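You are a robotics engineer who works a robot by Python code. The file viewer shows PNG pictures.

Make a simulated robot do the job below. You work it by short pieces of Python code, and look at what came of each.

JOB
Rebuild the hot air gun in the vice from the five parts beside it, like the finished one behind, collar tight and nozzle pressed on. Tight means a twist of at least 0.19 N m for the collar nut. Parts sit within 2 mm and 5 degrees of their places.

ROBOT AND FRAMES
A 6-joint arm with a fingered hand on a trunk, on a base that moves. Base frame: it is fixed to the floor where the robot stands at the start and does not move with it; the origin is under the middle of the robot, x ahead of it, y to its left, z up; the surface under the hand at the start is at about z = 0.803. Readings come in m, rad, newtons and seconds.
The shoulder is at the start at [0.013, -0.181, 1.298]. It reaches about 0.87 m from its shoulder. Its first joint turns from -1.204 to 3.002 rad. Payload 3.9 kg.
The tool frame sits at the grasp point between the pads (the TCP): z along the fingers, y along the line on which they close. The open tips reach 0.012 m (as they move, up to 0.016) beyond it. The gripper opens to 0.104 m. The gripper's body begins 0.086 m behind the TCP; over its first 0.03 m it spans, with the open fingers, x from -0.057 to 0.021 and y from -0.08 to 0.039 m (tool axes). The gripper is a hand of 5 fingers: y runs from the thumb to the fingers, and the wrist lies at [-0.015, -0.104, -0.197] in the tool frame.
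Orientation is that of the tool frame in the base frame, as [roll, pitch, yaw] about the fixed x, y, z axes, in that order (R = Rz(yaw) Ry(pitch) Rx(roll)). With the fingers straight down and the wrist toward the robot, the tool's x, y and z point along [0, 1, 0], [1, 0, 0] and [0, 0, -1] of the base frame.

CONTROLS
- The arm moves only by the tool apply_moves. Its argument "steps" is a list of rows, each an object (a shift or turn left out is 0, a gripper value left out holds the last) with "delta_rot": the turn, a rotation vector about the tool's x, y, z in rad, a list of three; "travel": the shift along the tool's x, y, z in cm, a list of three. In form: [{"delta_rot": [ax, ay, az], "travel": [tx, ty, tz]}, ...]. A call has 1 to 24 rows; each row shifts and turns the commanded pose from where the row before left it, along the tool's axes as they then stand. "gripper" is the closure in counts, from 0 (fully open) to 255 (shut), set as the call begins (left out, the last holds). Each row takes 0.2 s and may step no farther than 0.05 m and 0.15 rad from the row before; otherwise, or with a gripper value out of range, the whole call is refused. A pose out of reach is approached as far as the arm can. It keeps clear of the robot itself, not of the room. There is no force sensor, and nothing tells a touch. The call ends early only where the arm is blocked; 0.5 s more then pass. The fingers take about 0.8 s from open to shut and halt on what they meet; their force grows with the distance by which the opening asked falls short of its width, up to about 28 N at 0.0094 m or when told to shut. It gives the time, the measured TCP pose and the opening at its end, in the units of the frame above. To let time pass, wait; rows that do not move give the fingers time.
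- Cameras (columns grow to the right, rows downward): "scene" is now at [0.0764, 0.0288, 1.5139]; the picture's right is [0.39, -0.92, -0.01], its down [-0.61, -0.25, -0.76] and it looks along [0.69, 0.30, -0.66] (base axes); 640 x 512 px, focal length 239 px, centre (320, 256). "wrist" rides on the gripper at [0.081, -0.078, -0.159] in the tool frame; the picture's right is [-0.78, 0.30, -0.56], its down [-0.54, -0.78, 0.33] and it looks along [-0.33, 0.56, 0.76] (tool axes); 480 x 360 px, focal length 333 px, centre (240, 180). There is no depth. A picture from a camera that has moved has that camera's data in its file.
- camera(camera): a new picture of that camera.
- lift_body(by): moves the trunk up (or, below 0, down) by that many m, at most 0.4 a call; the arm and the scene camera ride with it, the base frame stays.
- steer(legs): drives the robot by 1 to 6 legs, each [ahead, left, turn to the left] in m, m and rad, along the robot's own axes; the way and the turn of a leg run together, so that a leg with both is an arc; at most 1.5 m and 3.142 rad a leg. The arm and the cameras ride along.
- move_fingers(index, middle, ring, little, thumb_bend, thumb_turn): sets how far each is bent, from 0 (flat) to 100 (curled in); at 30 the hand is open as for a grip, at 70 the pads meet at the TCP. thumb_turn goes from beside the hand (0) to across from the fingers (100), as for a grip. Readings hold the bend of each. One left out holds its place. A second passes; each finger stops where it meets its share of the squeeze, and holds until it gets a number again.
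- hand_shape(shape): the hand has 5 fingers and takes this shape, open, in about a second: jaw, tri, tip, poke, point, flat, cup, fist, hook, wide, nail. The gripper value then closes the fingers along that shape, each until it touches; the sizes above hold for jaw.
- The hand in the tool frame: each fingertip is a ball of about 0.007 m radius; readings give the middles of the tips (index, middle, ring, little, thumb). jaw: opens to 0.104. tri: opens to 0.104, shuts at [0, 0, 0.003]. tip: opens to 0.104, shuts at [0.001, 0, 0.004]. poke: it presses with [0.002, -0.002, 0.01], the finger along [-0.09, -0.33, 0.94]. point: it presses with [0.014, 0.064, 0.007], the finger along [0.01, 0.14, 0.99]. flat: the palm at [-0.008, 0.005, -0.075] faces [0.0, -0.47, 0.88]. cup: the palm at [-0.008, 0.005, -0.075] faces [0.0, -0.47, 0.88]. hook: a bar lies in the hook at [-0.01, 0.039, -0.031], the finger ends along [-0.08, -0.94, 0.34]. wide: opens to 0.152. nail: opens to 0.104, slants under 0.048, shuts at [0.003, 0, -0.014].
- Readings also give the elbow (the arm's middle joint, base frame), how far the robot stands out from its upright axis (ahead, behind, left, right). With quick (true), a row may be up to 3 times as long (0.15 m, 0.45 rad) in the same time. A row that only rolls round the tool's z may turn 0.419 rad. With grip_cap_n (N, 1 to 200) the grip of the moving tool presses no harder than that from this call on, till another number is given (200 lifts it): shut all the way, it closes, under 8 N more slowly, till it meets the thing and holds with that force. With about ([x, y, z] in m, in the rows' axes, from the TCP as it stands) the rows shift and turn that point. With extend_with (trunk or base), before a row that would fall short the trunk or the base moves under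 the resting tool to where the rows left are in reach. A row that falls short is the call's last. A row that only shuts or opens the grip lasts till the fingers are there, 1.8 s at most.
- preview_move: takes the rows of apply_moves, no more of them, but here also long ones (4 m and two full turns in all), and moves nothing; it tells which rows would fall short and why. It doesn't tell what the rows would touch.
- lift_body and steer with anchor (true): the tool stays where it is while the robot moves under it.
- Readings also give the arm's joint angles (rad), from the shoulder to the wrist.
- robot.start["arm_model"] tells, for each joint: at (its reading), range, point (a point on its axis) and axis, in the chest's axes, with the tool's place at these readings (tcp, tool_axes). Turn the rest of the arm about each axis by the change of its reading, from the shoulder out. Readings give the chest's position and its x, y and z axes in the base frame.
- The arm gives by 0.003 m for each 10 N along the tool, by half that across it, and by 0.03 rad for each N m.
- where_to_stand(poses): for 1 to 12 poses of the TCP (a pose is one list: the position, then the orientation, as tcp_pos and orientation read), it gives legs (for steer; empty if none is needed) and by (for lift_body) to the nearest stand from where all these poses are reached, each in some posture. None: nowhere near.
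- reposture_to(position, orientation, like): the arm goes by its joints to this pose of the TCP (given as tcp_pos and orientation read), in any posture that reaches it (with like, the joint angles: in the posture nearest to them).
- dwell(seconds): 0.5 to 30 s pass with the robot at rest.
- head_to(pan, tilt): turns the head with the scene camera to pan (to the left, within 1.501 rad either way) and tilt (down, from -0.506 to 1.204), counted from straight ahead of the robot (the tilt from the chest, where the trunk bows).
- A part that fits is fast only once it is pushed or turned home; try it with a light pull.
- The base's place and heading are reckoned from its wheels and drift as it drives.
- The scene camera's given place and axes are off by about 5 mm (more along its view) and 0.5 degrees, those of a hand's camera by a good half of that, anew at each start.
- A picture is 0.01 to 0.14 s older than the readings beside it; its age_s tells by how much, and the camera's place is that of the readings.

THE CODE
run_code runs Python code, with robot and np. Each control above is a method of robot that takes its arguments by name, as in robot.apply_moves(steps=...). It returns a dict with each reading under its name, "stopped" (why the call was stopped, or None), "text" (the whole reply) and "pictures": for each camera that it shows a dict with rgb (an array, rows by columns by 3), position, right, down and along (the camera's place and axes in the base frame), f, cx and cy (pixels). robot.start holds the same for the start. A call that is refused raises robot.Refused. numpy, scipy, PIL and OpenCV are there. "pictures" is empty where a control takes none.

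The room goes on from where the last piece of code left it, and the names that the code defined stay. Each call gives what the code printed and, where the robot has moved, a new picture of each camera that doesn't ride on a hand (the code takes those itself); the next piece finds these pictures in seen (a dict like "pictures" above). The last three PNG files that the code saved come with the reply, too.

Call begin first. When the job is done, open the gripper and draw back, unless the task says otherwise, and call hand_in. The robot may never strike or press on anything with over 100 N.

Request:
begin()

```text
The code runs in /workdir/runs/start0.
time: 0.0
tcp_pos: [0.48, -0.3102, 1.0658]
orientation: [-3.139, -0.002, 1.571]
opening: 0.1038
shape: jaw
bend: [30.0, 30.0, 30.0, 30.0, 30.0, 97.0]
fingertips: [[0.0059, 0.0577, 0.0031], [-0.011, 0.0593, 0.0038], [-0.0281, 0.0588, -0.0005], [-0.0434, 0.057, -0.0187], [0.0008, -0.0591, 0.0017]]
joint angles: [-0.581, 2.241, 0.0, 2.155, 0.632, -0.452, 1.684]
elbow: [0.154, -0.4417, 1.4501]
trunk travel left (down, up): [-0.4, 0.057]
robot x, y, heading: [0.0012, 0.002, -0.004]
stands out: [0.556, 0.284, 0.284, 0.525]
chest position: [-0.0274, -0.0036, 1.2968]
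chest axes: [[0.9999, 0.0, -0.0105], [0.0, 1.0, 0.0034], [0.0105, -0.0034, 0.9999]]
head pan, tilt: [0.4, 0.707]
at 0 s; pictures: scene
```

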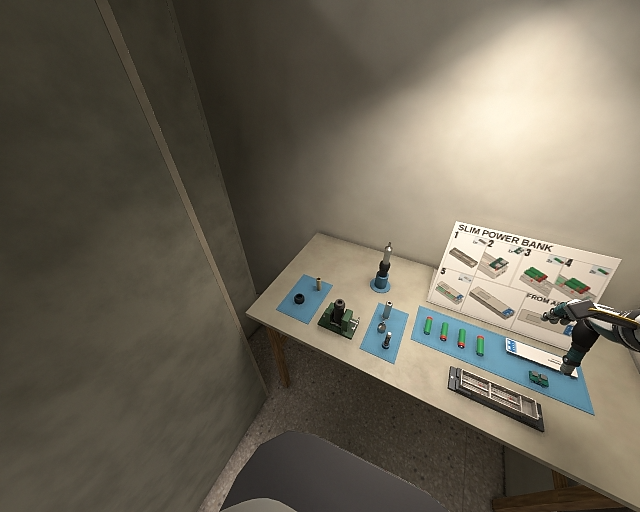

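```python
import numpy as np, cv2, json
from PIL import Image
s=robot.start
for k,v in s.items():
    if k not in('pictures',): print(k, v if k!='text' else '')
p=s['pictures']['scene']
print({k:v for k,v in p.items() if k!='rgb'})
im=Image.fromarray(p['rgb']).crop((260,220,440,380)).resize((1080,960),Image.LANCZOS); im.save('a.png')
r=robot.camera(camera='wrist'); Image.fromarray(r['pictures']['wrist']['rgb']).save('w.png')
print({k:v for k,v in r['pictures']['wrist'].items() if k!='rgb'})
```

```text
stopped None
text 
time 0.0
tcp_pos [0.48, -0.3102, 1.0658]
orientation [-3.139, -0.002, 1.571]
opening 0.1038
shape jaw
bend [30.0, 30.0, 30.0, 30.0, 30.0, 97.0]
fingertips [[0.0059, 0.0577, 0.0031], [-0.011, 0.0593, 0.0038], [-0.0281, 0.0588, -0.0005], [-0.0434, 0.057, -0.0187], [0.0008, -0.0591, 0.0017]]
joint angles [-0.581, 2.241, 0.0, 2.155, 0.632, -0.452, 1.684]
elbow [0.154, -0.4417, 1.4501]
trunk travel left (down, up) [-0.4, 0.057]
robot x, y, heading [0.0012, 0.002, -0.004]
stands out [0.556, 0.284, 0.284, 0.525]
chest position [-0.0274, -0.0036, 1.2968]
chest axes [[0.9999, 0.0, -0.0105], [0.0, 1.0, 0.0034], [0.0105, -0.0034, 0.9999]]
head pan, tilt [0.4, 0.707]
arm_model {'at': [-0.58137, 2.24083, 0.0, 2.15548, 0.63181, -0.45204, 1.68442], 'range': [[-1.15192, 2.96706], [-0.40143, 2.56563], [0.0, 0.0], [0.03491, 2.51327], [-2.86234, 2.86234], [-2.00713, 2.00713], [-3.00197, 3.00197]], 'point': [[0.039, -0.1072, 0.0014], [0.039, -0.1769, 0.0017], [0.0728, -0.2545, 0.0535], [0.1767, -0.4358, 0.158], [0.2484, -0.4136, 0.0897], [0.4019, -0.3177, -0.0266], [0.4355, -0.3179, -0.0702]], 'axis': [[0.0, -1.0, 0.0034], [-0.8361, 0.0019, 0.5486], [0.0, 0.0, 0.0], [0.43, 0.6232, 0.6532], [0.5092, 0.43, -0.7455], [0.7873, 0.1172, 0.6053], [0.6099, -0.0041, -0.7925]], 'slides':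 [False, False, False, False, False, False, False], 'tcp': [0.5084, -0.3037, -0.2229], 'tool_axes': [[-0.0004, 1.0, -0.0055], [0.9999, 0.0005, 0.0101], [0.0101, -0.0055, -0.9999]]}
{'position': array([0.0764, 0.0288, 1.5139]), 'right': array([ 0.3883, -0.9215, -0.0072]), 'down': array([-0.6063, -0.2496, -0.755 ]), 'along': array([ 0.6939,  0.2976, -0.6557]), 'f': 239.2, 'cx': 320.0, 'cy': 256.0, 'age_s': 0.043}
{'position': array([ 0.4026, -0.2288,  1.2253]), 'right': array([ 0.2958, -0.7777,  0.5547]), 'down': array([-0.7783, -0.5329, -0.332 ]), 'along': array([ 0.5537, -0.3335, -0.7629]), 'f': 332.9, 'cx': 240.0, 'cy': 180.0, 'age_s': 0.021}
at 0 s; pictures: a.png, w.png
```

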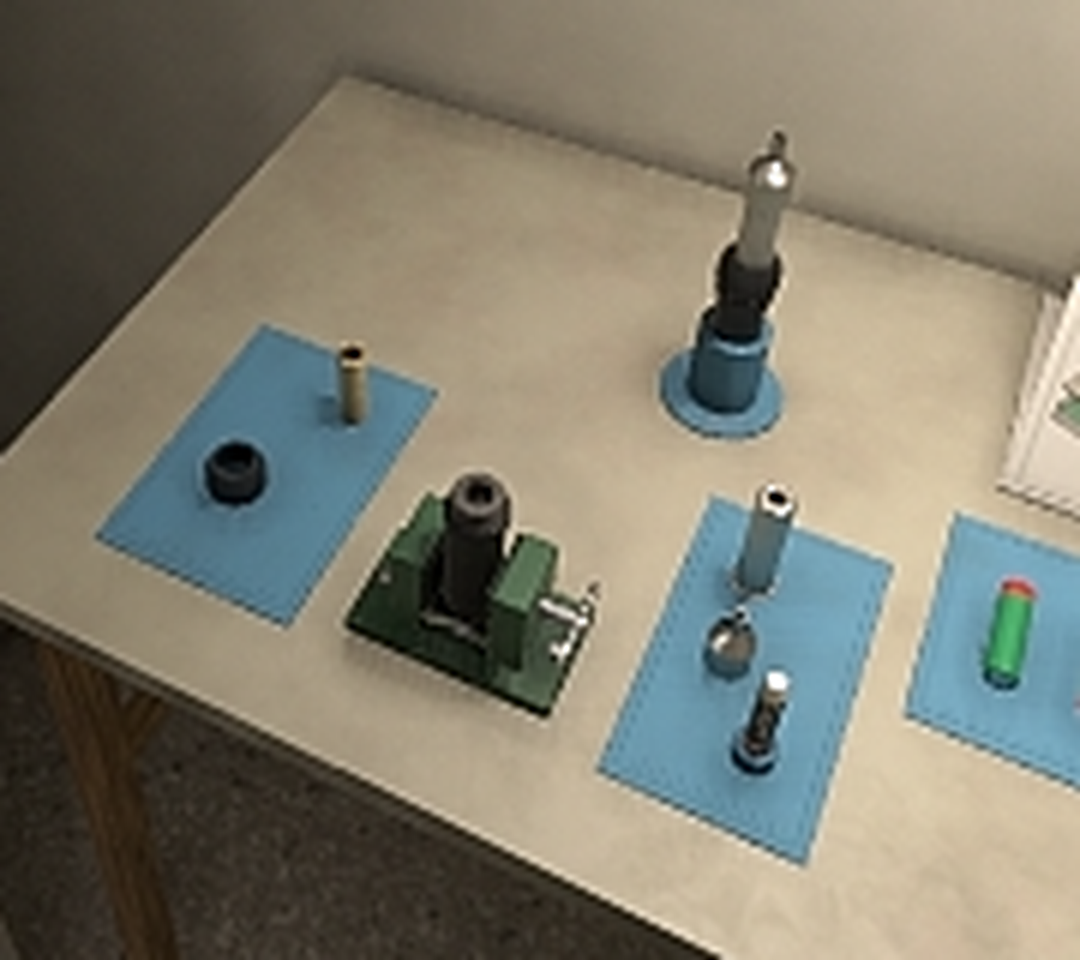

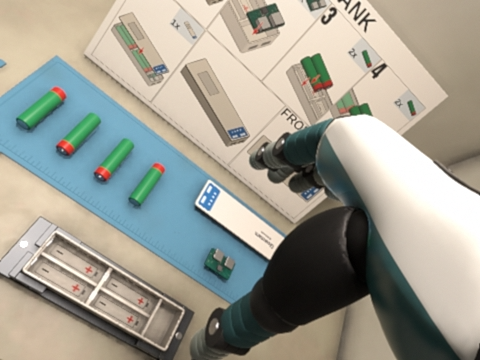

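```python
from scipy.spatial.transform import Rotation as Rot
def ray(p,u,v):
    d=np.array(p['along'])+np.array(p['right'])*(u-p['cx'])/p['f']+np.array(p['down'])*(v-p['cy'])/p['f']
    return np.array(p['position']),d/np.linalg.norm(d)
def onz(p,u,v,z=0.803):
    o,d=ray(p,u,v); return o+d*(z-o[2])/d[2]
def proj(p,X):
    d=np.array(X)-np.array(p['position']); z=d@p['along']
    return np.array([p['cx']+p['f']*(d@p['right'])/z,p['cy']+p['f']*(d@p['down'])/z])
p=s['pictures']['scene']
for n,(u,v) in dict(collar=(236,485),mica=(355,418),vice=(465,620),model=(722,392),tube=(755,585),nozzle=(730,660),heater=(752,758),tFL=(0,600),tFL2=(720,955),tBL=(345,75),tBR=(1045,290)).items():
    print(n,onz(p,260+u/6,220+v/6).round(3))
print(onz(p,246,313),onz(p,560,470))
```

```text
collar [0.564 0.324 0.803]
mica [0.643 0.277 0.803]
vice [0.528 0.16  0.803]
model [0.756 0.062 0.803]
tube [0.615 0.012 0.803]
nozzle [0.56  0.015 0.803]
heater [ 0.507 -0.008  0.803]
tFL [0.437 0.413 0.803]
tFL2 [ 0.402 -0.013  0.803]
tBL [0.993 0.434 0.803]
tBR [ 0.94  -0.129  0.803]
[0.44260114 0.4751049  0.803     ] [ 0.36379799 -0.42284059  0.803     ]
at 0 s; pictures: none, as the robot has not moved
```

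```python
print(onz(p,268,395,0),onz(p,200,505,0),onz(p,285,386,0))
r=robot.head_to(pan=1.1,tilt=1.0); print(r['text'])
```

```text
[0.43263721 0.51763209 0.        ] [-0.06260668  0.55525172  0.        ] [0.51362652 0.45068816 0.        ]
time: 1.5
tcp_pos: [0.4798, -0.3101, 1.0655]
orientation: [-3.139, -0.002, 1.571]
opening: 0.1038
shape: jaw
bend: [30.0, 30.0, 30.0, 30.0, 30.0, 97.0]
fingertips: [[0.0059, 0.0577, 0.0031], [-0.011, 0.0593, 0.0038], [-0.0281, 0.0588, -0.0005], [-0.0434, 0.057, -0.0187], [0.0008, -0.0591, 0.0017]]
joint angles: [-0.583, 2.241, 0.0, 2.155, 0.632, -0.45, 1.684]
elbow: [0.154, -0.4417, 1.4501]
trunk travel left (down, up): [-0.4, 0.057]
robot x, y, heading: [0.0012, 0.002, -0.004]
stands out: [0.556, 0.284, 0.284, 0.525]
chest position: [-0.0275, -0.0036, 1.2968]
chest axes: [[0.9999, 0.0, -0.0105], [0.0, 1.0, 0.0034], [0.0105, -0.0034, 0.9999]]
head pan, tilt: [1.1, 1.0]
at 1 s; pictures: scene
```

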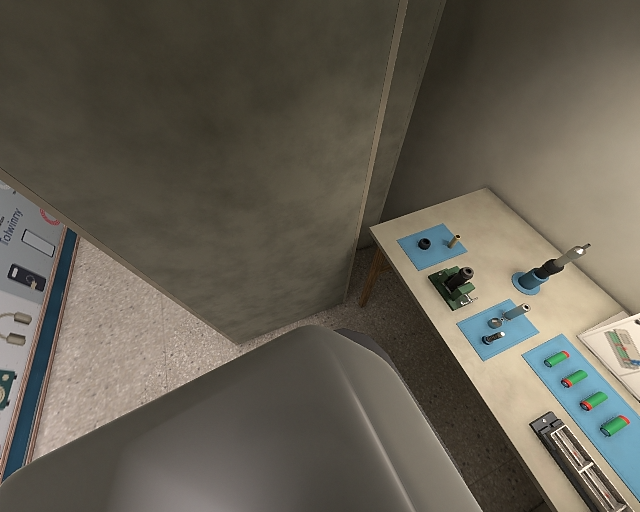

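```python
p2=seen['scene']
print(onz(p2,238,344,0),onz(p2,343,303,0),onz(p2,362,306,0))
print(onz(p2,369,228),onz(p2,485,187),onz(p2,545,505))
for pos in ([0.564,0.324,0.83],[0.643,0.277,0.85],[0.528,0.16,1.0],[0.5,0,0.85]):
  for yaw in (1.571,2.2,0.9):
    print(pos,yaw,robot.where_to_stand(poses=[pos+[3.1416,0,yaw]])['text'])
```

```text
[-0.27666141  0.58316751  0.        ] [0.41399509 0.5204412  0.        ] [0.51367206 0.44603494 0.        ]
[0.43650756 0.48071502 0.803     ] [0.98175536 0.44288647 0.803     ] [ 0.35484936 -0.29200339  0.803     ]
[0.564, 0.324, 0.83] 1.571 legs: [[-0.075, 0.225, 0.0], [0.0, 0.0, 0.262]]
by: -0.2
[0.564, 0.324, 0.83] 2.2 legs: [[0.0, 0.225, 0.0], [0.0, 0.0, 0.524]]
by: 0.0
[0.564, 0.324, 0.83] 0.9 legs: [[0.0, 0.225, 0.0], [0.0, 0.0, 0.524]]
by: -0.1
[0.643, 0.277, 0.85] 1.571 legs: [[0.075, 0.225, 0.0], [0.0, 0.0, 0.262]]
by: 0.0
[0.643, 0.277, 0.85] 2.2 legs: [[0.0, 0.0, 0.524]]
by: -0.3
[0.643, 0.277, 0.85] 0.9 legs: [[0.075, 0.15, 0.0], [0.0, 0.0, 0.524]]
by: -0.1
[0.528, 0.16, 1.0] 1.571 legs: [[0.0, 0.0, 0.524]]
by: 0.0
[0.528, 0.16, 1.0] 2.2 legs: [[0.0, 0.225, 0.0]]
by: 0.0
[0.528, 0.16, 1.0] 0.9 legs: [[-0.075, 0.15, 0.0], [0.0, 0.0, 0.262]]
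by: 0.0
[0.5, 0, 0.85] 1.571 legs: [[-0.075, 0.15, 0.0]]
by: 0.0
[0.5, 0, 0.85] 2.2 legs: [[0.0, 0.075, 0.0]]
by: 0.0
[0.5, 0, 0.85] 0.9 legs: [[0.0, 0.15, 0.0]]
by: 0.0
at 1 s; pictures: scene
```

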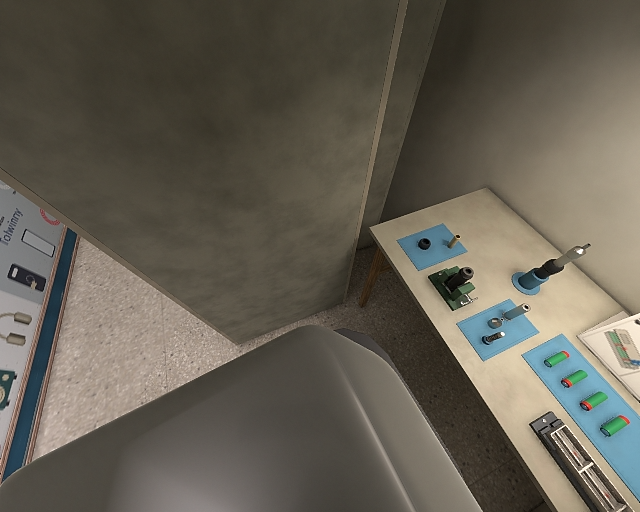

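```python
from scipy.optimize import least_squares
am=s['arm_model']
Q0=np.array(am['at']); PT=np.array(am['point']); AX=np.array(am['axis']); RG=np.array(am['range'])
T0p=np.array(am['tcp']); T0R=np.array(am['tool_axes']).T
u_,_,vt_=np.linalg.svd(T0R); T0R=u_@vt_
IDX=[0,1,3,4,5,6]
AXn=[a/np.linalg.norm(a) if np.linalg.norm(a)>0 else a for a in AX]
def rodr(a,t):
    K=np.array([[0,-a[2],a[1]],[a[2],0,-a[0]],[-a[1],a[0],0]]); return np.eye(3)+np.sin(t)*K+(1-np.cos(t))*K@K
def fk(q,full=False):
    R=np.eye(3); t=np.zeros(3); pts=[];axs=[]
    for i in range(7):
        pts.append(R@PT[i]+t); axs.append(R@AXn[i])
        if i==2: continue
        Ri=rodr(AXn[i],q[i]-Q0[i]); ti=PT[i]-Ri@PT[i]
        t=R@ti+t; R=R@Ri
    if full: return R@T0p+t,R@T0R,pts,axs
    return R@T0p+t,R@T0R
def ik(pc,Rc,q0,it=60):
    q=np.array(q0,float)
    for k in range(it):
        p_,R_,pts,axs=fk(q,True)
        e=np.r_[pc-p_,0.3*Rot.from_matrix(Rc@R_.T).as_rotvec()]
        if np.linalg.norm(e)<2e-4: return q,0
        J=np.array([np.r_[np.cross(axs[i],p_-pts[i]),0.3*axs[i]] for i in IDX]).T
        dq=np.linalg.solve(J.T@J+1e-4*np.eye(6),J.T@e)
        dq*=min(1,0.4/np.abs(dq).max())
        q[IDX]+=dq; q=np.clip(q,RG[:,0],RG[:,1])
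    return q,np.linalg.norm(e)
def Rrpy(o): return Rot.from_euler('xyz',o).as_matrix()
def Rdown(yaw): return Rrpy([np.pi,0,yaw])
def chest_of(bx,by,h,dz):
    Rb=rodr([0,0,1],h); return np.array([bx,by,0])+Rb@np.array([-0.0285,-0.005,1.2968+dz]), Rb
def yawrange(P,st):
    c,Rb=chest_of(*st); out=[]
    pc=Rb.T@(np.array(P)-c)
    y0=1.571+st[2]
    q,e=ik(pc,Rb.T@Rdown(y0),Q0,200)
    if e>0: return None
    res=[]
    for sg in(-1,1):
        qq=q.copy(); y=y0
        while abs(y-y0)<3.5:
            q2,e=ik(pc,Rb.T@Rdown(y+sg*0.15),qq,25)
            if e>0 or np.abs(q2-qq).max()>0.7: break
            qq=q2;y+=sg*0.15
        res.append(round(y,2))
    return res
P=dict(heater=(0.507,-0.008,0.87),tube=(0.615,0.012,0.87),collar=(0.564,0.324,0.82),mica=(0.643,0.277,0.85),v1=(0.528,0.16,0.93),v2=(0.528,0.16,1.1))
for st in [(0,0.2,0,0),(0,0.2,0.3,0),(0,0.2,0.6,0),(0,0.2,0.3,-0.15),(0,0.2,0.6,-0.15),(0.05,0.2,0.6,-0.15),(0.0,0.2,0.9,-0.15),(0.0,0.2,0.6,-0.3),(0.0,0.1,0.9,-0.15)]:
    print(st,{k:yawrange(v,st) for k,v in P.items()})
```

```text
(0, 0.2, 0, 0) {'heater': None, 'tube': None, 'collar': None, 'mica': None, 'v1': None, 'v2': None}
(0, 0.2, 0.3, 0) {'heater': None, 'tube': None, 'collar': None, 'mica': None, 'v1': None, 'v2': None}
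(0, 0.2, 0.6, 0) {'heater': None, 'tube': None, 'collar': None, 'mica': None, 'v1': [1.27, 2.47], 'v2': [1.27, 2.17]}
(0, 0.2, 0.3, -0.15) {'heater': [0.82, 2.47], 'tube': [1.27, 1.87], 'collar': None, 'mica': None, 'v1': None, 'v2': None}
(0, 0.2, 0.6, -0.15) {'heater': None, 'tube': None, 'collar': None, 'mica': None, 'v1': [1.27, 2.17], 'v2': [1.57, 2.92]}
(0.05, 0.2, 0.6, -0.15) {'heater': None, 'tube': None, 'collar': None, 'mica': None, 'v1': None, 'v2': [1.87, 3.07]}
(0.0, 0.2, 0.9, -0.15) {'heater': None, 'tube': None, 'collar': [1.42, 2.92], 'mica': [0.97, 2.77], 'v1': None, 'v2': None}
(0.0, 0.2, 0.6, -0.3) {'heater': None, 'tube': None, 'collar': None, 'mica': None, 'v1': [1.57, 2.92], 'v2': None}
(0.0, 0.1, 0.9, -0.15) {'heater': None, 'tube': None, 'collar': [2.32, 2.47], 'mica': None, 'v1': None, 'v2': None}
at 1 s; pictures: none, as the robot has not moved
```

```python
def ik(pc,Rc,q0,nfev=40):
    q=np.array(q0,float); lo=RG[IDX,0]+0.02; hi=RG[IDX,1]-0.02
    def f(x):
        q[IDX]=x; p_,R_=fk(q); return np.r_[p_-pc,0.3*Rot.from_matrix(R_@Rc.T).as_rotvec()]
    def J(x):
        q[IDX]=x; p_,R_,pts,axs=fk(q,True); return np.array([np.r_[np.cross(axs[i],p_-pts[i]),0.3*axs[i]] for i in IDX]).T
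    r=least_squares(f,np.clip(q[IDX],lo+1e-4,hi-1e-4),jac=J,bounds=(lo,hi),max_nfev=nfev)
    q[IDX]=r.x; e=np.linalg.norm(r.fun)
    return q.copy(),(0 if e<5e-4 else e)
rng=np.random.default_rng(0)
def allik(pc,Rc,n=12):
    sols=[]
    for k in range(n):
        q0=Q0.copy() if k==0 else rng.uniform(RG[:,0],RG[:,1])
        q,e=ik(pc,Rc,q0)
        if e==0 and not any(np.abs(q-s_).max()<0.05 for s_ in sols): sols.append(q)
    return sols
import time
t=time.time()
c,Rb=chest_of(0,0.2,0.3,-0.1)
for k,v in P.items():
  for yaw in (1.0,1.87,2.7):
    print(k,yaw,[q.round(2).tolist() for q in allik(Rb.T@(np.array(v)-c),Rb.T@Rdown(yaw))])
print(time.time()-t)
```

```text
heater 1.0 [[-0.9, 2.4, 0.0, 2.23, 0.61, -0.94, 2.67], [0.18, 0.19, 0.0, 2.04, -0.3, -1.78, 0.75]]
heater 1.87 [[-0.78, 1.89, 0.0, 2.13, 0.28, -0.53, 1.65], [-0.05, 0.76, 0.0, 2.18, 0.57, -1.36, 0.42], [-0.03, 1.14, 0.0, 1.89, -2.19, 1.06, -2.81]]
heater 2.7 [[0.06, 0.98, 0.0, 1.97, 1.34, -1.27, -0.49], [-0.85, 2.37, 0.0, 1.67, -2.73, -0.42, -1.85], [-0.85, 1.98, 0.0, 1.75, -0.08, 0.35, 1.41], [0.12, 0.98, 0.0, 1.54, -1.66, 1.26, 2.24]]
tube 1.0 [[0.48, 0.15, 0.0, 1.6, -0.32, -1.62, 0.74]]
tube 1.87 [[0.38, 0.44, 0.0, 1.74, 0.43, -1.46, 0.08]]
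tube 2.7 [[-1.12, 2.4, 0.0, 1.42, 0.69, 0.57, 1.02], [0.6, 0.68, 0.0, 1.07, -2.0, 1.47, 2.02], [0.55, 0.57, 0.0, 1.47, 1.03, -1.59, -0.76]]
collar 1.0 [[0.56, -0.37, 0.0, 1.4, 2.3, 1.55, -2.3]]
collar 1.87 []
collar 2.7 [[0.6, 0.02, 0.0, 1.23, -2.65, 1.38, 2.32], [0.59, -0.25, 0.0, 1.38, 0.22, -1.49, -0.7]]
mica 1.0 [[0.81, -0.35, 0.0, 0.86, -0.81, -1.4, 1.11], [0.78, -0.17, 0.0, 1.18, 2.5, 1.55, -2.3]]
mica 1.87 [[0.68, -0.25, 0.0, 1.23, -0.26, -1.28, 0.09]]
mica 2.7 [[0.82, -0.07, 0.0, 1.11, 0.4, -1.45, -0.74], [0.84, 0.14, 0.0, 0.87, -2.53, 1.32, 2.2]]
v1 1.0 [[0.48, -0.38, 0.0, 1.77, -0.87, -1.73, 0.59]]
v1 1.87 [[0.44, -0.15, 0.0, 2.02, -0.15, -1.81, -0.07]]
v1 2.7 [[0.5, 0.19, 0.0, 1.96, 0.7, -1.9, -0.45]]
v2 1.0 []
v2 1.87 []
v2 2.7 []
3.9112305641174316
at 1 s; pictures: none, as the robot has not moved
```

```python
import os; print(os.cpu_count())
# vectorised IK
def vfk(Q):
    n=len(Q); R=np.tile(np.eye(3),(n,1,1)); t=np.zeros((n,3)); pts=[];axs=[]
    for i in IDX:
        pts.append(R@PT[i]+t); axs.append(R@AXn[i])
        a=AXn[i];K=np.array([[0,-a[2],a[1]],[a[2],0,-a[0]],[-a[1],a[0],0]]); th=(Q[:,i]-Q0[i])[:,None,None]
        Ri=np.eye(3)+np.sin(th)*K+(1-np.cos(th))*(K@K); ti=PT[i]-Ri@PT[i]
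        t=np.einsum('nij,nj->ni',R,ti)+t; R=R@Ri
    return R@T0p+t,R@T0R,np.stack(pts,1),np.stack(axs,1)
def vik(Pc,Rc,Q,it=40):
    Q=Q.copy()
    for k in range(it):
        p_,R_,pts,axs=vfk(Q)
        e=np.concatenate([Pc-p_,0.3*Rot.from_matrix(Rc@R_.transpose(0,2,1)).as_rotvec()],1)
        J=np.concatenate([np.cross(axs,p_[:,None]-pts),0.3*axs],2) # n,6joints,6
        en=np.linalg.norm(e,axis=1)
        H=J@J.transpose(0,2,1)+(1e-6+0.05*en**2)[:,None,None]*np.eye(6)
        dq=np.linalg.solve(H,(J@e[:,:,None]))[:,:,0]
        dq*=np.minimum(1,0.5/(np.abs(dq).max(1)+1e-9))[:,None]
        Q[:,IDX]+=dq; Q=np.clip(Q,RG[:,0]+0.0,RG[:,1]-0.0)
    return Q,en
xs=np.arange(0.35,0.76,0.05); ys=np.arange(-0.4,0.31,0.1)
def yawmap(z,seed,yaw0):
    G=np.array([[x,y,z] for x in xs for y in ys]); n=len(G)
    Q,e=vik(G,np.tile(Rdown(yaw0),(n,1,1)),np.tile(seed,(n,1)),60)
    ok0=e<1e-3; lim=[]
    for sg in (-1,1):
        ok=ok0.copy(); L=np.full(n,yaw0); QQ=Q.copy()
        for k in range(1,25):
            y=yaw0+sg*0.12*k
            Q2,e=vik(G,np.tile(Rdown(y),(n,1,1)),QQ,8)
            ok&=(e<1e-3)&(np.abs(Q2-QQ).max(1)<0.6); L[ok]=y; QQ=Q2
        lim.append(L)
    print('z',z,'cols y',ys.round(1))
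    for i,x in enumerate(xs):
        print('%.2f'%x,' '.join(('%4.1f..%3.1f'%(lim[0][i*len(ys)+j],lim[1][i*len(ys)+j]) if ok0[i*len(ys)+j] else '    -    ') for j in range(len(ys))))
t=time.time()
for z in (-0.5,-0.4,-0.3,-0.2):
    yawmap(z,np.array([0.3,0.3,0,1.8,0,-1.5,0.]),1.7)
print(time.time()-t)
```

```text
2
z -0.5 cols y [-0.4 -0.3 -0.2 -0.1 -0.   0.1  0.2  0.3]
0.35 -0.7..3.6 -0.6..3.6  0.7..3.5     -         -         -         -         -    
0.40 -0.8..3.6 -0.7..3.6 -0.7..3.5     -         -         -         -         -    
0.45 -1.2..3.7 -0.8..3.6 -0.8..3.6  1.7..3.6     -         -         -         -    
0.50 -0.9..3.0 -1.2..3.6 -1.2..4.2  1.5..4.2     -         -         -         -    
0.55 -0.5..2.5 -0.6..3.0 -0.6..3.4  0.9..3.5     -         -         -         -    
0.60  0.0..2.2 -0.1..2.5  0.0..2.9  0.3..3.0     -         -         -         -    
0.65  0.6..1.7  0.4..2.2  0.5..2.4  0.6..2.5  1.3..2.4     -         -         -    
0.70     -         -      1.2..1.7  1.5..1.7     -         -         -         -    
0.75     -         -         -         -         -         -         -         -    
z -0.4 cols y [-0.4 -0.3 -0.2 -0.1 -0.   0.1  0.2  0.3]
0.35     -     -0.2..3.5  1.2..3.4     -         -         -         -         -    
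0.40 -0.2..3.4 -0.2..3.4  1.1..3.3     -         -         -         -         -    
0.45 -0.3..3.3 -0.3..3.3 -0.3..3.3     -         -         -         -         -    
0.50 -0.6..3.4 -0.5..3.3 -0.3..3.3     -         -         -         -         -    
0.55 -0.8..3.0 -1.1..3.6 -0.6..3.5  1.6..3.6     -         -         -         -    
0.60 -0.3..2.5 -0.5..3.0 -0.5..3.3  1.1..3.4     -         -         -         -    
0.65  0.1..2.2  0.0..2.5  0.0..2.8  0.3..2.9     -         -         -         -    
0.70     -      0.5..2.1  0.5..2.3  0.7..2.4  1.5..2.3     -         -         -    
0.75     -         -         -         -         -         -         -         -    
z -0.3 cols y [-0.4 -0.3 -0.2 -0.1 -0.   0.1  0.2  0.3]
0.35     -         -         -         -         -         -         -         -    
0.40     -      0.3..1.7  1.3..3.1     -         -         -         -         -    
0.45     -      0.1..3.1  1.1..3.0     -         -         -         -         -    
0.50  0.0..3.0  0.0..3.0  0.0..2.9     -         -         -         -         -    
0.55 -0.3..3.0 -0.1..3.0 -0.1..3.0  1.7..2.9     -         -         -         -    
0.60 -0.6..2.8 -0.8..3.3 -0.3..3.1  1.5..3.4     -         -         -         -    
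0.65 -0.1..2.4 -0.2..2.8 -0.2..3.0  0.0..3.1     -         -         -         -    
0.70  0.4..1.9  0.3..2.3  0.3..2.5  0.5..2.7  1.7..2.7     -         -         -    
0.75     -      0.9..1.7  0.9..2.1  1.0..2.2  1.6..1.9     -         -         -    
z -0.2 cols y [-0.4 -0.3 -0.2 -0.1 -0.   0.1  0.2  0.3]
0.35     -         -         -         -         -         -         -         -    
0.40     -         -         -         -         -         -         -         -    
0.45     -      1.5..3.0     -         -         -         -         -         -    
0.50  0.7..2.8  1.3..2.8     -         -         -         -         -         -    
0.55  0.1..2.7  0.4..2.7  0.3..2.4     -         -         -         -         -    
0.60 -0.3..2.9  0.0..2.8  0.1..2.7  1.6..2.7     -         -         -         -    
0.65 -0.2..2.4 -0.3..2.9 -0.3..3.1  1.1..3.3     -         -         -         -    
0.70  0.3..2.1  0.1..2.4  0.1..2.7  0.4..2.8     -         -         -         -    
0.75     -      0.7..1.9  0.7..2.2  0.9..2.3  1.3..2.1     -         -         -    
1.5604298114776611
at 1 s; pictures: none, as the robot has not moved
```

```python
xs=np.arange(0.35,0.76,0.05); ys=np.arange(-0.6,0.01,0.1)
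for z in (-0.5,-0.4,-0.3,-0.2):
    yawmap(z,Q0,1.571)
```

```text
z -0.5 cols y [-0.6 -0.5 -0.4 -0.3 -0.2 -0.1 -0. ]
0.35 -1.3..2.4 -1.1..3.9     -         -         -         -         -    
0.40 -0.9..2.2 -1.3..3.1     -         -         -         -         -    
0.45     -         -         -         -         -         -         -    
0.50     -         -         -         -         -         -         -    
0.55     -         -         -         -         -         -         -    
0.60     -         -         -         -         -         -         -    
0.65     -         -         -         -         -         -         -    
0.70     -         -         -         -         -         -         -    
0.75     -         -         -         -         -         -         -    
z -0.4 cols y [-0.6 -0.5 -0.4 -0.3 -0.2 -0.1 -0. ]
0.35     -         -         -      1.5..2.5     -         -         -    
0.40  1.2..1.8     -      0.4..2.2  1.3..1.9     -         -         -    
0.45     -         -      0.3..1.6  1.3..1.8     -         -         -    
0.50     -         -         -         -         -         -         -    
0.55     -         -         -         -         -         -         -    
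0.60     -         -         -         -         -         -         -    
0.65     -         -         -         -         -         -         -    
0.70     -         -         -         -         -         -         -    
0.75     -         -         -         -         -         -         -    
z -0.3 cols y [-0.6 -0.5 -0.4 -0.3 -0.2 -0.1 -0. ]
0.35     -         -         -         -         -         -         -    
0.40     -         -         -      0.6..1.7  1.3..2.4     -         -    
0.45     -         -         -      0.9..2.3  1.6..2.1     -         -    
0.50     -     -0.1..1.7  0.4..1.9  1.0..1.8     -         -         -    
0.55     -         -      0.7..1.6  1.3..1.6     -         -         -    
0.60     -      1.2..1.6     -         -         -         -         -    
0.65     -         -         -         -         -         -         -    
0.70     -         -         -         -         -         -         -    
0.75     -         -         -         -         -         -         -    
z -0.2 cols y [-0.6 -0.5 -0.4 -0.3 -0.2 -0.1 -0. ]
0.35     -         -         -         -         -         -         -    
0.40     -         -         -         -         -         -         -    
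0.45     -         -         -      0.9..2.2  1.6..2.3     -         -    
0.50 -0.6..1.7 -0.1..1.9  0.5..1.9  1.0..2.1     -         -         -    
0.55     -      0.3..1.7  0.7..1.7  1.3..1.9     -         -         -    
0.60     -         -         -         -         -         -         -    
0.65     -         -         -         -         -         -         -    
0.70     -         -         -         -         -         -         -    
0.75     -         -         -         -         -         -         -
at 1 s; pictures: none, as the robot has not moved
```

```python
Image.fromarray(p2['rgb']).crop((280,280,440,420)).resize((960,840),Image.LANCZOS).point(lambda v:min(255,v*2)).save('a.png')
for z in (0.1,0.2,0.3,0.4):
    print(z,[onz(p2,u,v,z).round(3)[:2] for u,v in [(335,329),(365,334),(388,353),(393,368)]])
```

```text
0.1 [array([0.268, 0.373]), array([0.406, 0.27 ]), array([0.463, 0.127]), array([0.442, 0.054])]
0.2 [array([0.251, 0.351]), array([0.379, 0.255]), array([0.431, 0.122]), array([0.412, 0.054])]
0.3 [array([0.234, 0.328]), array([0.352, 0.24 ]), array([0.4  , 0.117]), array([0.383, 0.054])]
0.4 [array([0.216, 0.305]), array([0.325, 0.225]), array([0.369, 0.112]), array([0.353, 0.055])]
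at 1 s; pictures: a.png
```

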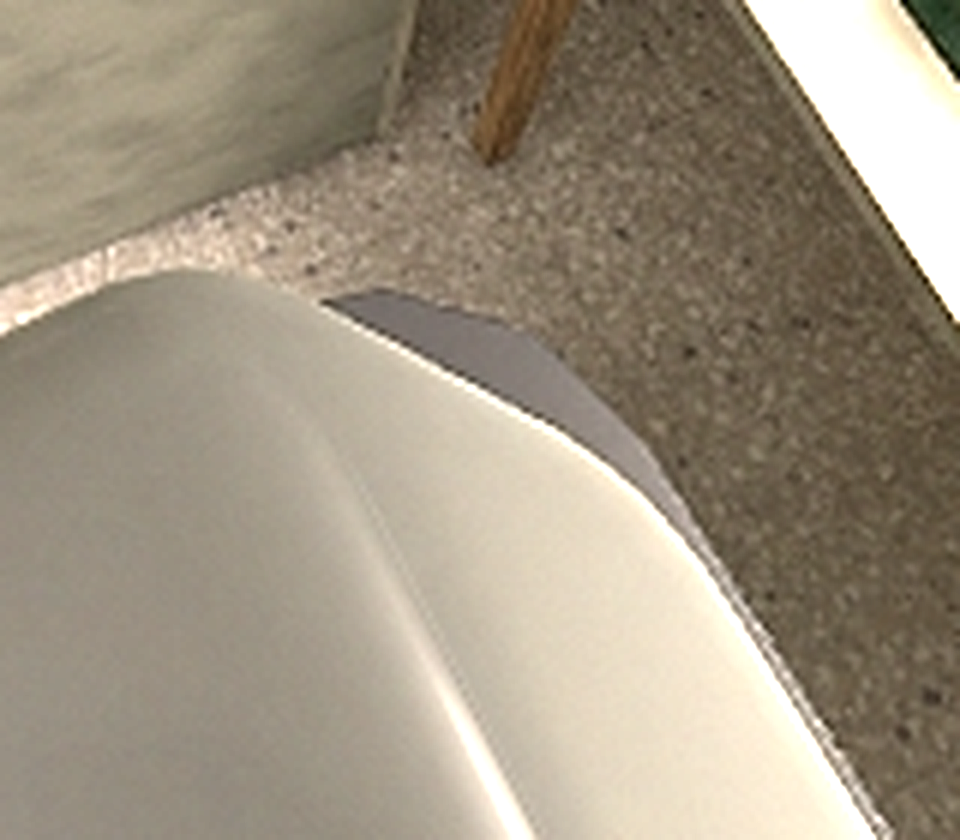

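```python
r=robot.lift_body(by=0.05); print(r['stopped'])
r=robot.steer(legs=[[-0.03,0.13,0],[0,0,0.6]]); print(r['text'])
r=robot.head_to(pan=-0.5,tilt=0.8)
```

```text
None
time: 5.9
tcp_pos: [0.5417, 0.1468, 1.115]
orientation: [-3.139, -0.002, 2.169]
opening: 0.1038
shape: jaw
bend: [30.0, 30.0, 30.0, 30.0, 30.0, 97.0]
fingertips: [[0.0059, 0.0577, 0.0031], [-0.011, 0.0593, 0.0038], [-0.0281, 0.0588, -0.0005], [-0.0434, 0.057, -0.0187], [0.0008, -0.0591, 0.0017]]
joint angles: [-0.599, 2.253, 0.0, 2.145, 0.628, -0.44, 1.698]
elbow: [0.3412, -0.1423, 1.5022]
trunk travel left (down, up): [-0.45, 0.007]
robot x, y, heading: [-0.0278, 0.1367, 0.595]
stands out: [0.556, 0.317, 0.284, 0.523]
chest position: [-0.0508, 0.1138, 1.346]
chest axes: [[0.8259, 0.5638, -0.0008], [-0.5638, 0.8259, 0.0035], [0.0026, -0.0024, 1.0]]
head pan, tilt: [1.101, 1.0]
at 8 s; pictures: scene
```

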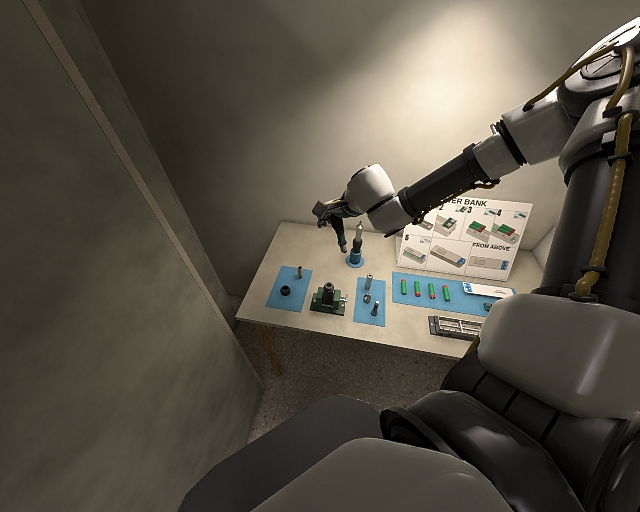

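```python
ST={'last':r}
PICS=[]
def upd(r):
    ST['last']=r; return r
def pose(r=None):
    r=r or ST['last']; return np.array(r['tcp_pos']),Rrpy(r['orientation'])
def mkrows(p0,R0,p1,R1,step=0.03,rstep=0.12,nmin=1):
    rv=Rot.from_matrix(R0.T@R1).as_rotvec(); d=np.array(p1)-p0
    n=max(nmin,int(np.ceil(np.linalg.norm(d)/step-1e-9)),int(np.ceil(np.linalg.norm(rv)/rstep-1e-9)))
    rows=[];R=R0.copy()
    for k in range(n):
        rows.append({'delta_rot':(rv/n).tolist(),'travel':(R.T@d/n*100).tolist()})
        R=R@Rot.from_rotvec(rv/n).as_matrix()
    return rows
def snap(cam='wrist',save=None,scale=2):
    r=robot.camera(camera=cam); p=r['pictures'][cam]
    if 'tcp_pos' in r: upd(r)
    p['tcp'],p['R']=pose(); p['q']=ST['last']['joint angles']; p['cam']=cam; p['tips']=ST['last']['fingertips']
    PICS.append(p); p['id']=len(PICS)-1
    if save:
        im=Image.fromarray(p['rgb']); im.resize((im.width*scale,im.height*scale),Image.BICUBIC).save(save)
    return p
def chest():
    r=ST['last']; Rc=np.array(r['chest axes']).T; u,_,vt=np.linalg.svd(Rc); return np.array(r['chest position']),u@vt
def ikw(pos,R,q0=None):
    c,Rc=chest(); return ik(Rc.T@(np.array(pos)-c),Rc.T@R,ST['last']['joint angles'] if q0 is None else q0)
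def allikw(pos,R):
    c,Rc=chest(); return allik(Rc.T@(np.array(pos)-c),Rc.T@R)
r=robot.camera(camera='wrist'); print(r.keys())
p=snap(save='w.png')
c,Rc=chest(); pp,RR=fk(ST['last']['joint angles']); print(c+Rc@pp, pose()[0])
for pos,yaw in (([0.54,0.147,1.115],2.17),([0.56,0.147,1.08],2.17),([0.56,0.147,1.08],1.6)):
    print([q.round(2).tolist() for q in allikw(pos,Rdown(yaw))])
```

```text
dict_keys(['stopped', 'text', 'taken', 'pictures'])
[0.54011938 0.15021718 1.11641603] [0.5418 0.1467 1.1149]
[[-0.6, 2.23, 0.0, 2.15, 0.63, -0.45, 1.68], [0.42, 0.43, 0.0, 2.11, 0.44, -1.84, 0.23], [0.43, 0.85, 0.0, 1.86, -2.32, 1.55, -2.92], [-0.61, 2.45, 0.0, 1.8, -1.51, 0.2, -2.3]]
[[-0.74, 2.27, 0.0, 2.01, 0.42, -0.35, 1.89], [-0.75, 2.49, 0.0, 1.71, -1.52, 0.11, -2.27], [0.38, 0.43, 0.0, 2.01, 0.41, -1.71, 0.18]]
[[-0.77, 2.53, 0.0, 2.1, 0.69, -0.66, 2.39], [0.45, 0.15, 0.0, 1.93, -0.19, -1.81, 0.45]]
at 8 s; pictures: w.png
```

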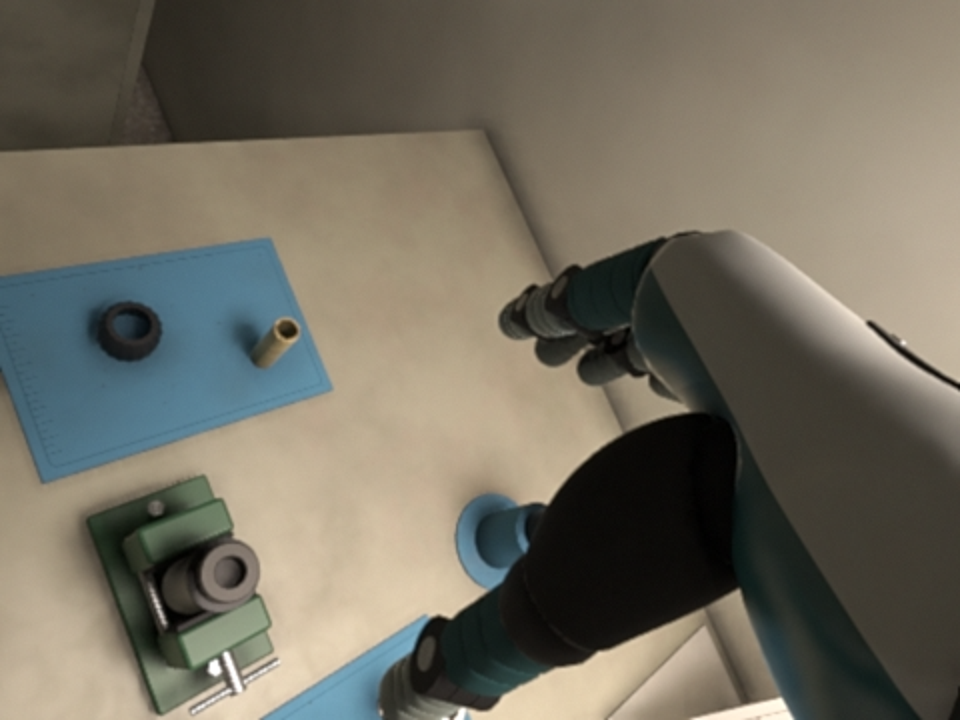

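```python
qa=np.array(ST['last']['joint angles']); qb=np.array([0.42, 0.43, 0.0, 2.11, 0.44, -1.84, 0.23])
c,Rc=chest()
for t in np.linspace(0,1,9):
    pp,RR,pts,_=fk(qa+(qb-qa)*t,True); print(round(t,2),'tcp',(c+Rc@pp).round(3),'wrist',(c+Rc@pts[6]).round(3),'elbow',(c+Rc@pts[3]).round(3))
ps=seen['scene']
Image.fromarray(ps['rgb']).crop((255,205,405,335)).resize((1050,910),Image.LANCZOS).save('a.png')
```

```text
0.0 tcp [0.54  0.15  1.116] wrist [0.49  0.098 1.27 ] elbow [ 0.344 -0.142  1.502]
0.12 tcp [0.583 0.107 1.147] wrist [0.506 0.057 1.29 ] elbow [ 0.325 -0.204  1.463]
0.25 tcp [0.609 0.065 1.164] wrist [0.514 0.023 1.298] elbow [ 0.307 -0.247  1.407]
0.38 tcp [0.62  0.031 1.165] wrist [ 0.517 -0.002  1.295] elbow [ 0.292 -0.267  1.34 ]
0.5 tcp [0.62  0.014 1.154] wrist [ 0.516 -0.013  1.285] elbow [ 0.282 -0.263  1.269]
0.62 tcp [0.611 0.018 1.136] wrist [ 0.514 -0.008  1.273] elbow [ 0.278 -0.236  1.202]
0.75 tcp [0.594 0.044 1.119] wrist [0.509 0.014 1.263] elbow [ 0.278 -0.186  1.145]
0.88 tcp [0.571 0.089 1.11 ] wrist [0.502 0.049 1.26 ] elbow [ 0.281 -0.119  1.105]
1.0 tcp [0.54  0.148 1.115] wrist [0.491 0.095 1.269] elbow [ 0.283 -0.04   1.084]
at 8 s; pictures: a.png
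```

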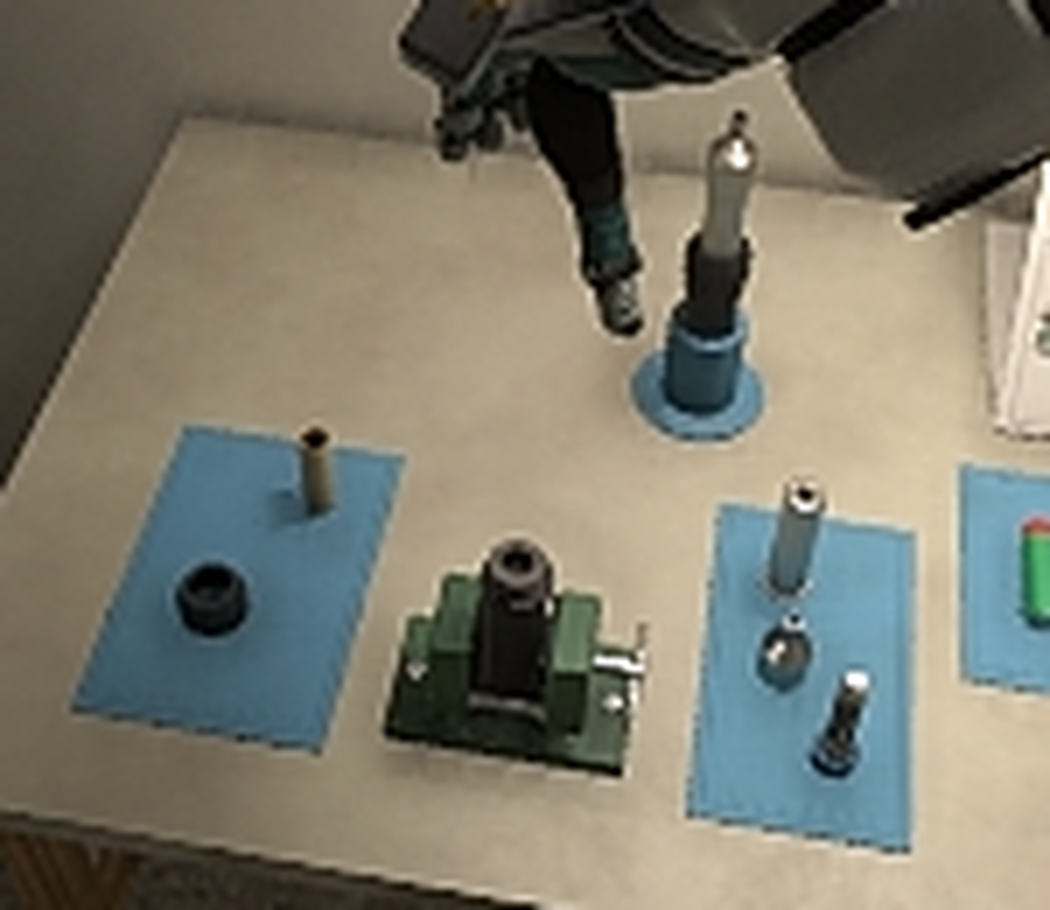

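```python
for z in (0.98,1.0,1.02,1.04): print(z,onz(ps,255+740/7,205+115/7,z).round(3))
print(onz(ps,255+698/7,205+392/7))
r=upd(robot.reposture_to(position=[0.55,0.147,1.11],orientation=[3.1416,0,2.17],like=qb.tolist())); print(r['text'])
p=snap(save='w.png')
```

```text
0.98 [0.803 0.05  0.98 ]
1.0 [0.777 0.053 1.   ]
1.02 [0.751 0.055 1.02 ]
1.04 [0.725 0.058 1.04 ]
[0.75678925 0.05498833 0.803     ]
time: 12.7
tcp_pos: [0.552, 0.1448, 1.1089]
orientation: [3.141, -0.003, 2.169]
opening: 0.1035
shape: jaw
bend: [30.0, 30.0, 30.0, 30.0, 30.0, 97.0]
fingertips: [[0.0059, 0.0577, 0.0031], [-0.011, 0.0593, 0.0038], [-0.0281, 0.0588, -0.0005], [-0.0434, 0.057, -0.0187], [0.0008, -0.0591, 0.0017]]
joint angles: [0.422, 0.431, 0.0, 2.079, 0.433, -1.808, 0.211]
elbow: [0.2818, -0.0405, 1.0877]
trunk travel left (down, up): [-0.45, 0.007]
robot x, y, heading: [-0.0278, 0.1367, 0.595]
stands out: [0.562, 0.317, 0.284, 0.39]
chest position: [-0.0519, 0.1139, 1.3462]
chest axes: [[0.8263, 0.5632, -0.0011], [-0.5632, 0.8263, 0.003], [0.0026, -0.0018, 1.0]]
head pan, tilt: [-0.499, 0.801]
at 13 s; pictures: scene, w.png
```

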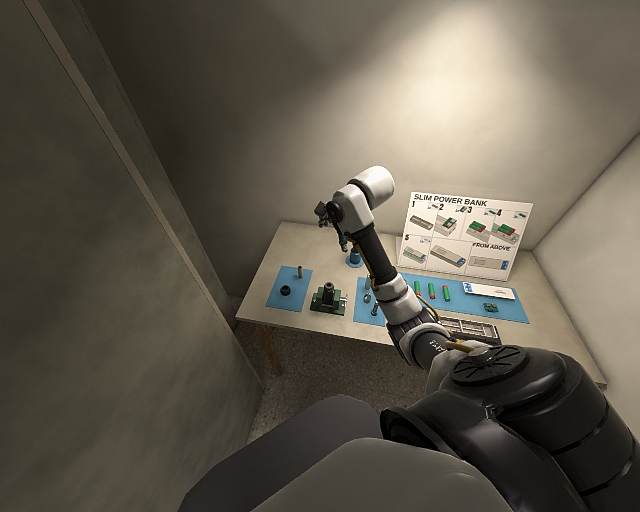

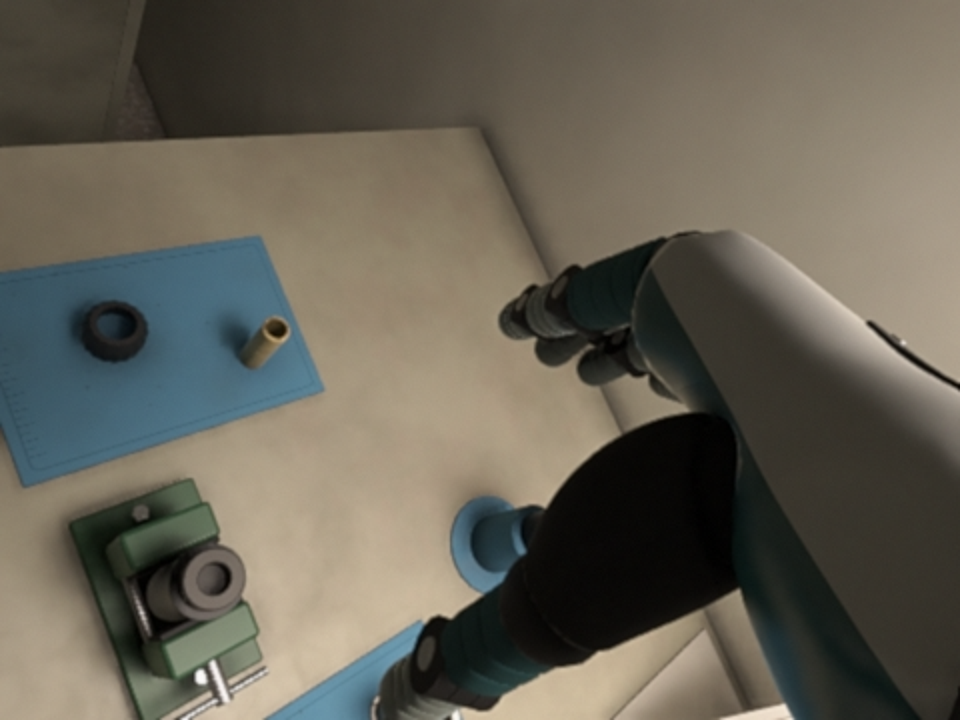

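```python
CAMP=np.array([0.081,-0.078,-0.159])
pp,RR=p['tcp'],p['R']
CAMR=RR.T@np.array([p['right'],p['down'],p['along']]).T; CAMP=RR.T@(p['position']-pp); print(CAMP,CAMR)
def lookpos(X,R,dist,u=150,v=170):
    d=np.array([(u-240)/332.9,(v-180)/332.9,1]); d/=np.linalg.norm(d)
    return np.array(X)-R@(CAMP+CAMR@d*dist)
def checkpath(p1,R1,n=8,verbose=False):
    p0,R0=pose(); q=np.array(ST['last']['joint angles']); rv=Rot.from_matrix(R0.T@R1).as_rotvec()
    n=max(2,int(np.linalg.norm(np.array(p1)-p0)/0.03),int(np.linalg.norm(rv)/0.12))
    for t in np.linspace(0,1,n+1)[1:]:
        q2,e=ikw(p0+(np.array(p1)-p0)*t,R0@Rot.from_rotvec(rv*t).as_matrix(),q)
        if e>0.002 or np.abs(q2-q).max()>0.7: return False,(t,q2.round(2),e)
        q=q2
    return True,q.round(2)
def move(p1,R1=None,step=0.03,rstep=0.12,check=True,quiet=False,**kw):
    p0,R0=pose(); R1=R0 if R1 is None else R1
    if check:
        ok,info=checkpath(p1,R1)
        if not ok: raise Exception('unreachable %s'%(info,))
    rows=mkrows(p0,R0,p1,R1,step,rstep)
    for i in range(0,len(rows),24):
        r=upd(robot.apply_moves(steps=rows[i:i+24],**kw))
        if r['stopped']: print('STOPPED',r['stopped']); break
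    pa,Ra=pose()
    if not quiet: print('at',pa,'err mm',((pa-p1)*1000).round(1),'rot err',Rot.from_matrix(Ra@R1.T).as_rotvec().round(4),'q',r['joint angles'],'open',r['opening'])
    return r
r=upd(robot.apply_moves(steps=[{'travel':[0,0,0]}])); print(r['text'])
for yaw in (1.2,1.6,2.2):
    R=Rdown(yaw); X=lookpos([0.56,0.01,0.84],R,0.30,130,170); print(X,checkpath(X,R))
```

```text
[ 0.08271339 -0.07830951 -0.15969902] [[-0.77659774 -0.53425084 -0.33400888]
 [ 0.29477347 -0.77662809  0.5568022 ]
 [-0.5568577   0.33393854  0.76053152]]
time: 13.7
tcp_pos: [0.5497, 0.1475, 1.1115]
orientation: [3.141, -0.003, 2.169]
opening: 0.1035
shape: jaw
bend: [30.0, 30.0, 30.0, 30.0, 30.0, 97.0]
fingertips: [[0.0059, 0.0577, 0.0031], [-0.011, 0.0593, 0.0038], [-0.0281, 0.0588, -0.0005], [-0.0434, 0.057, -0.0187], [0.0008, -0.0591, 0.0017]]
joint angles: [0.428, 0.424, 0.0, 2.08, 0.426, -1.815, 0.209]
elbow: [0.2832, -0.0338, 1.0853]
joints allow a turn about the tool's z of: [1.222, -1.222]
trunk travel left (down, up): [-0.45, 0.007]
robot x, y, heading: [-0.0278, 0.1367, 0.595]
stands out: [0.563, 0.317, 0.284, 0.388]
chest position: [-0.0519, 0.1142, 1.3462]
chest axes: [[0.8263, 0.5632, -0.0012], [-0.5632, 0.8263, 0.0028], [0.0026, -0.0016, 1.0]]
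head pan, tilt: [-0.499, 0.801]
[ 0.48123615 -0.02938056  0.94638785] (True, array([-0.32,  0.65,  0.  ,  2.15, -0.  , -1.53,  1.27]))
[ 0.5027892  -0.05694399  0.94638785] (False, (np.float64(0.75), array([-0.56,  1.3 ,  0.  ,  2.17,  0.37, -1.  ,  1.34]), np.float64(0.0025760045918014366)))
[ 0.55058131 -0.0775549   0.94638785] (False, (np.float64(0.6666666666666666), array([-0.48,  1.43,  0.  ,  2.01,  0.79, -0.66,  0.72]), np.float64(0.010420468001450736)))
at 14 s; pictures: scene
```

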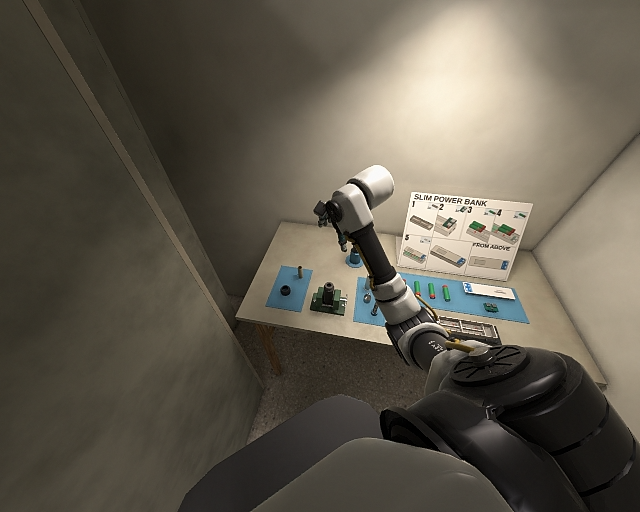

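```python
ST['cmd']=(np.array([0.55,0.147,1.11]),Rdown(2.17))
def move(p1,R1=None,step=0.03,rstep=0.12,check=True,quiet=False,**kw):
    p0,R0=ST['cmd']; R1=R0 if R1 is None else R1; p1=np.array(p1,float)
    if check:
        ok,info=checkpath(p1,R1)
        if not ok: raise Exception('unreachable %s'%(info,))
    rows=mkrows(p0,R0,p1,R1,step,rstep)
    ST['cmd']=(p1,R1)
    for i in range(0,len(rows),24):
        r=upd(robot.apply_moves(steps=rows[i:i+24],**kw))
        if r['stopped']:
            print('STOPPED',r['stopped']); ST['cmd']=pose(); break
    pa,Ra=pose()
    if not quiet: print('at',pa,'err mm',((pa-p1)*1000).round(1),'rot err',Rot.from_matrix(Ra@R1.T).as_rotvec().round(4),'q',r['joint angles'],'open',r['opening'])
    return r
R=Rdown(1.2)
r=move([0.50,0.05,1.04],Rdown(1.4))
p=snap(save='w1.png')
r=move(lookpos([0.56,0.01,0.84],R,0.30,130,170),R)
p=snap(save='w2.png')
for p in PICS: print(p['R'].T@(p['position']-p['tcp']))
print(r['text'])
```

```text
at [0.499  0.0484 1.0405] err mm [-1.  -1.6  0.5] rot err [0.0029 0.0052 0.    ] q [0.075, 0.403, 0.0, 2.231, -0.061, -1.85, 0.803] open 0.1035
at [ 0.4831 -0.0319  0.9459] err mm [ 1.9 -2.5 -0.5] rot err [-0.0011  0.0054 -0.002 ] q [-0.312, 0.642, 0.0, 2.155, -0.005, -1.552, 1.264] open 0.1035
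[ 0.08223984 -0.07782454 -0.16023461]
[ 0.08271339 -0.07830951 -0.15969902]
[ 0.08176742 -0.07938437 -0.16059533]
[ 0.0813757  -0.08053605 -0.16097668]
time: 18.4
tcp_pos: [0.4831, -0.0319, 0.9459]
orientation: [-3.137, 0.003, 1.198]
opening: 0.1035
shape: jaw
bend: [30.0, 30.0, 30.0, 30.0, 30.0, 97.0]
fingertips: [[0.0059, 0.0577, 0.0031], [-0.011, 0.0593, 0.0038], [-0.0281, 0.0588, -0.0005], [-0.0434, 0.057, -0.0187], [0.0008, -0.0591, 0.0017]]
joint angles: [-0.312, 0.642, 0.0, 2.155, -0.005, -1.552, 1.264]
elbow: [0.1495, -0.2046, 1.0852]
joints allow a turn about the tool's z of: [0.698, -0.349]
trunk travel left (down, up): [-0.45, 0.007]
robot x, y, heading: [-0.0278, 0.1367, 0.595]
stands out: [0.379, 0.317, 0.284, 0.506]
chest position: [-0.0527, 0.1134, 1.3462]
chest axes: [[0.8263, 0.5632, 0.0001], [-0.5632, 0.8263, 0.0033], [0.0018, -0.0028, 1.0]]
head pan, tilt: [-0.499, 0.801]
at 18 s; pictures: scene, w1.png, w2.png
```

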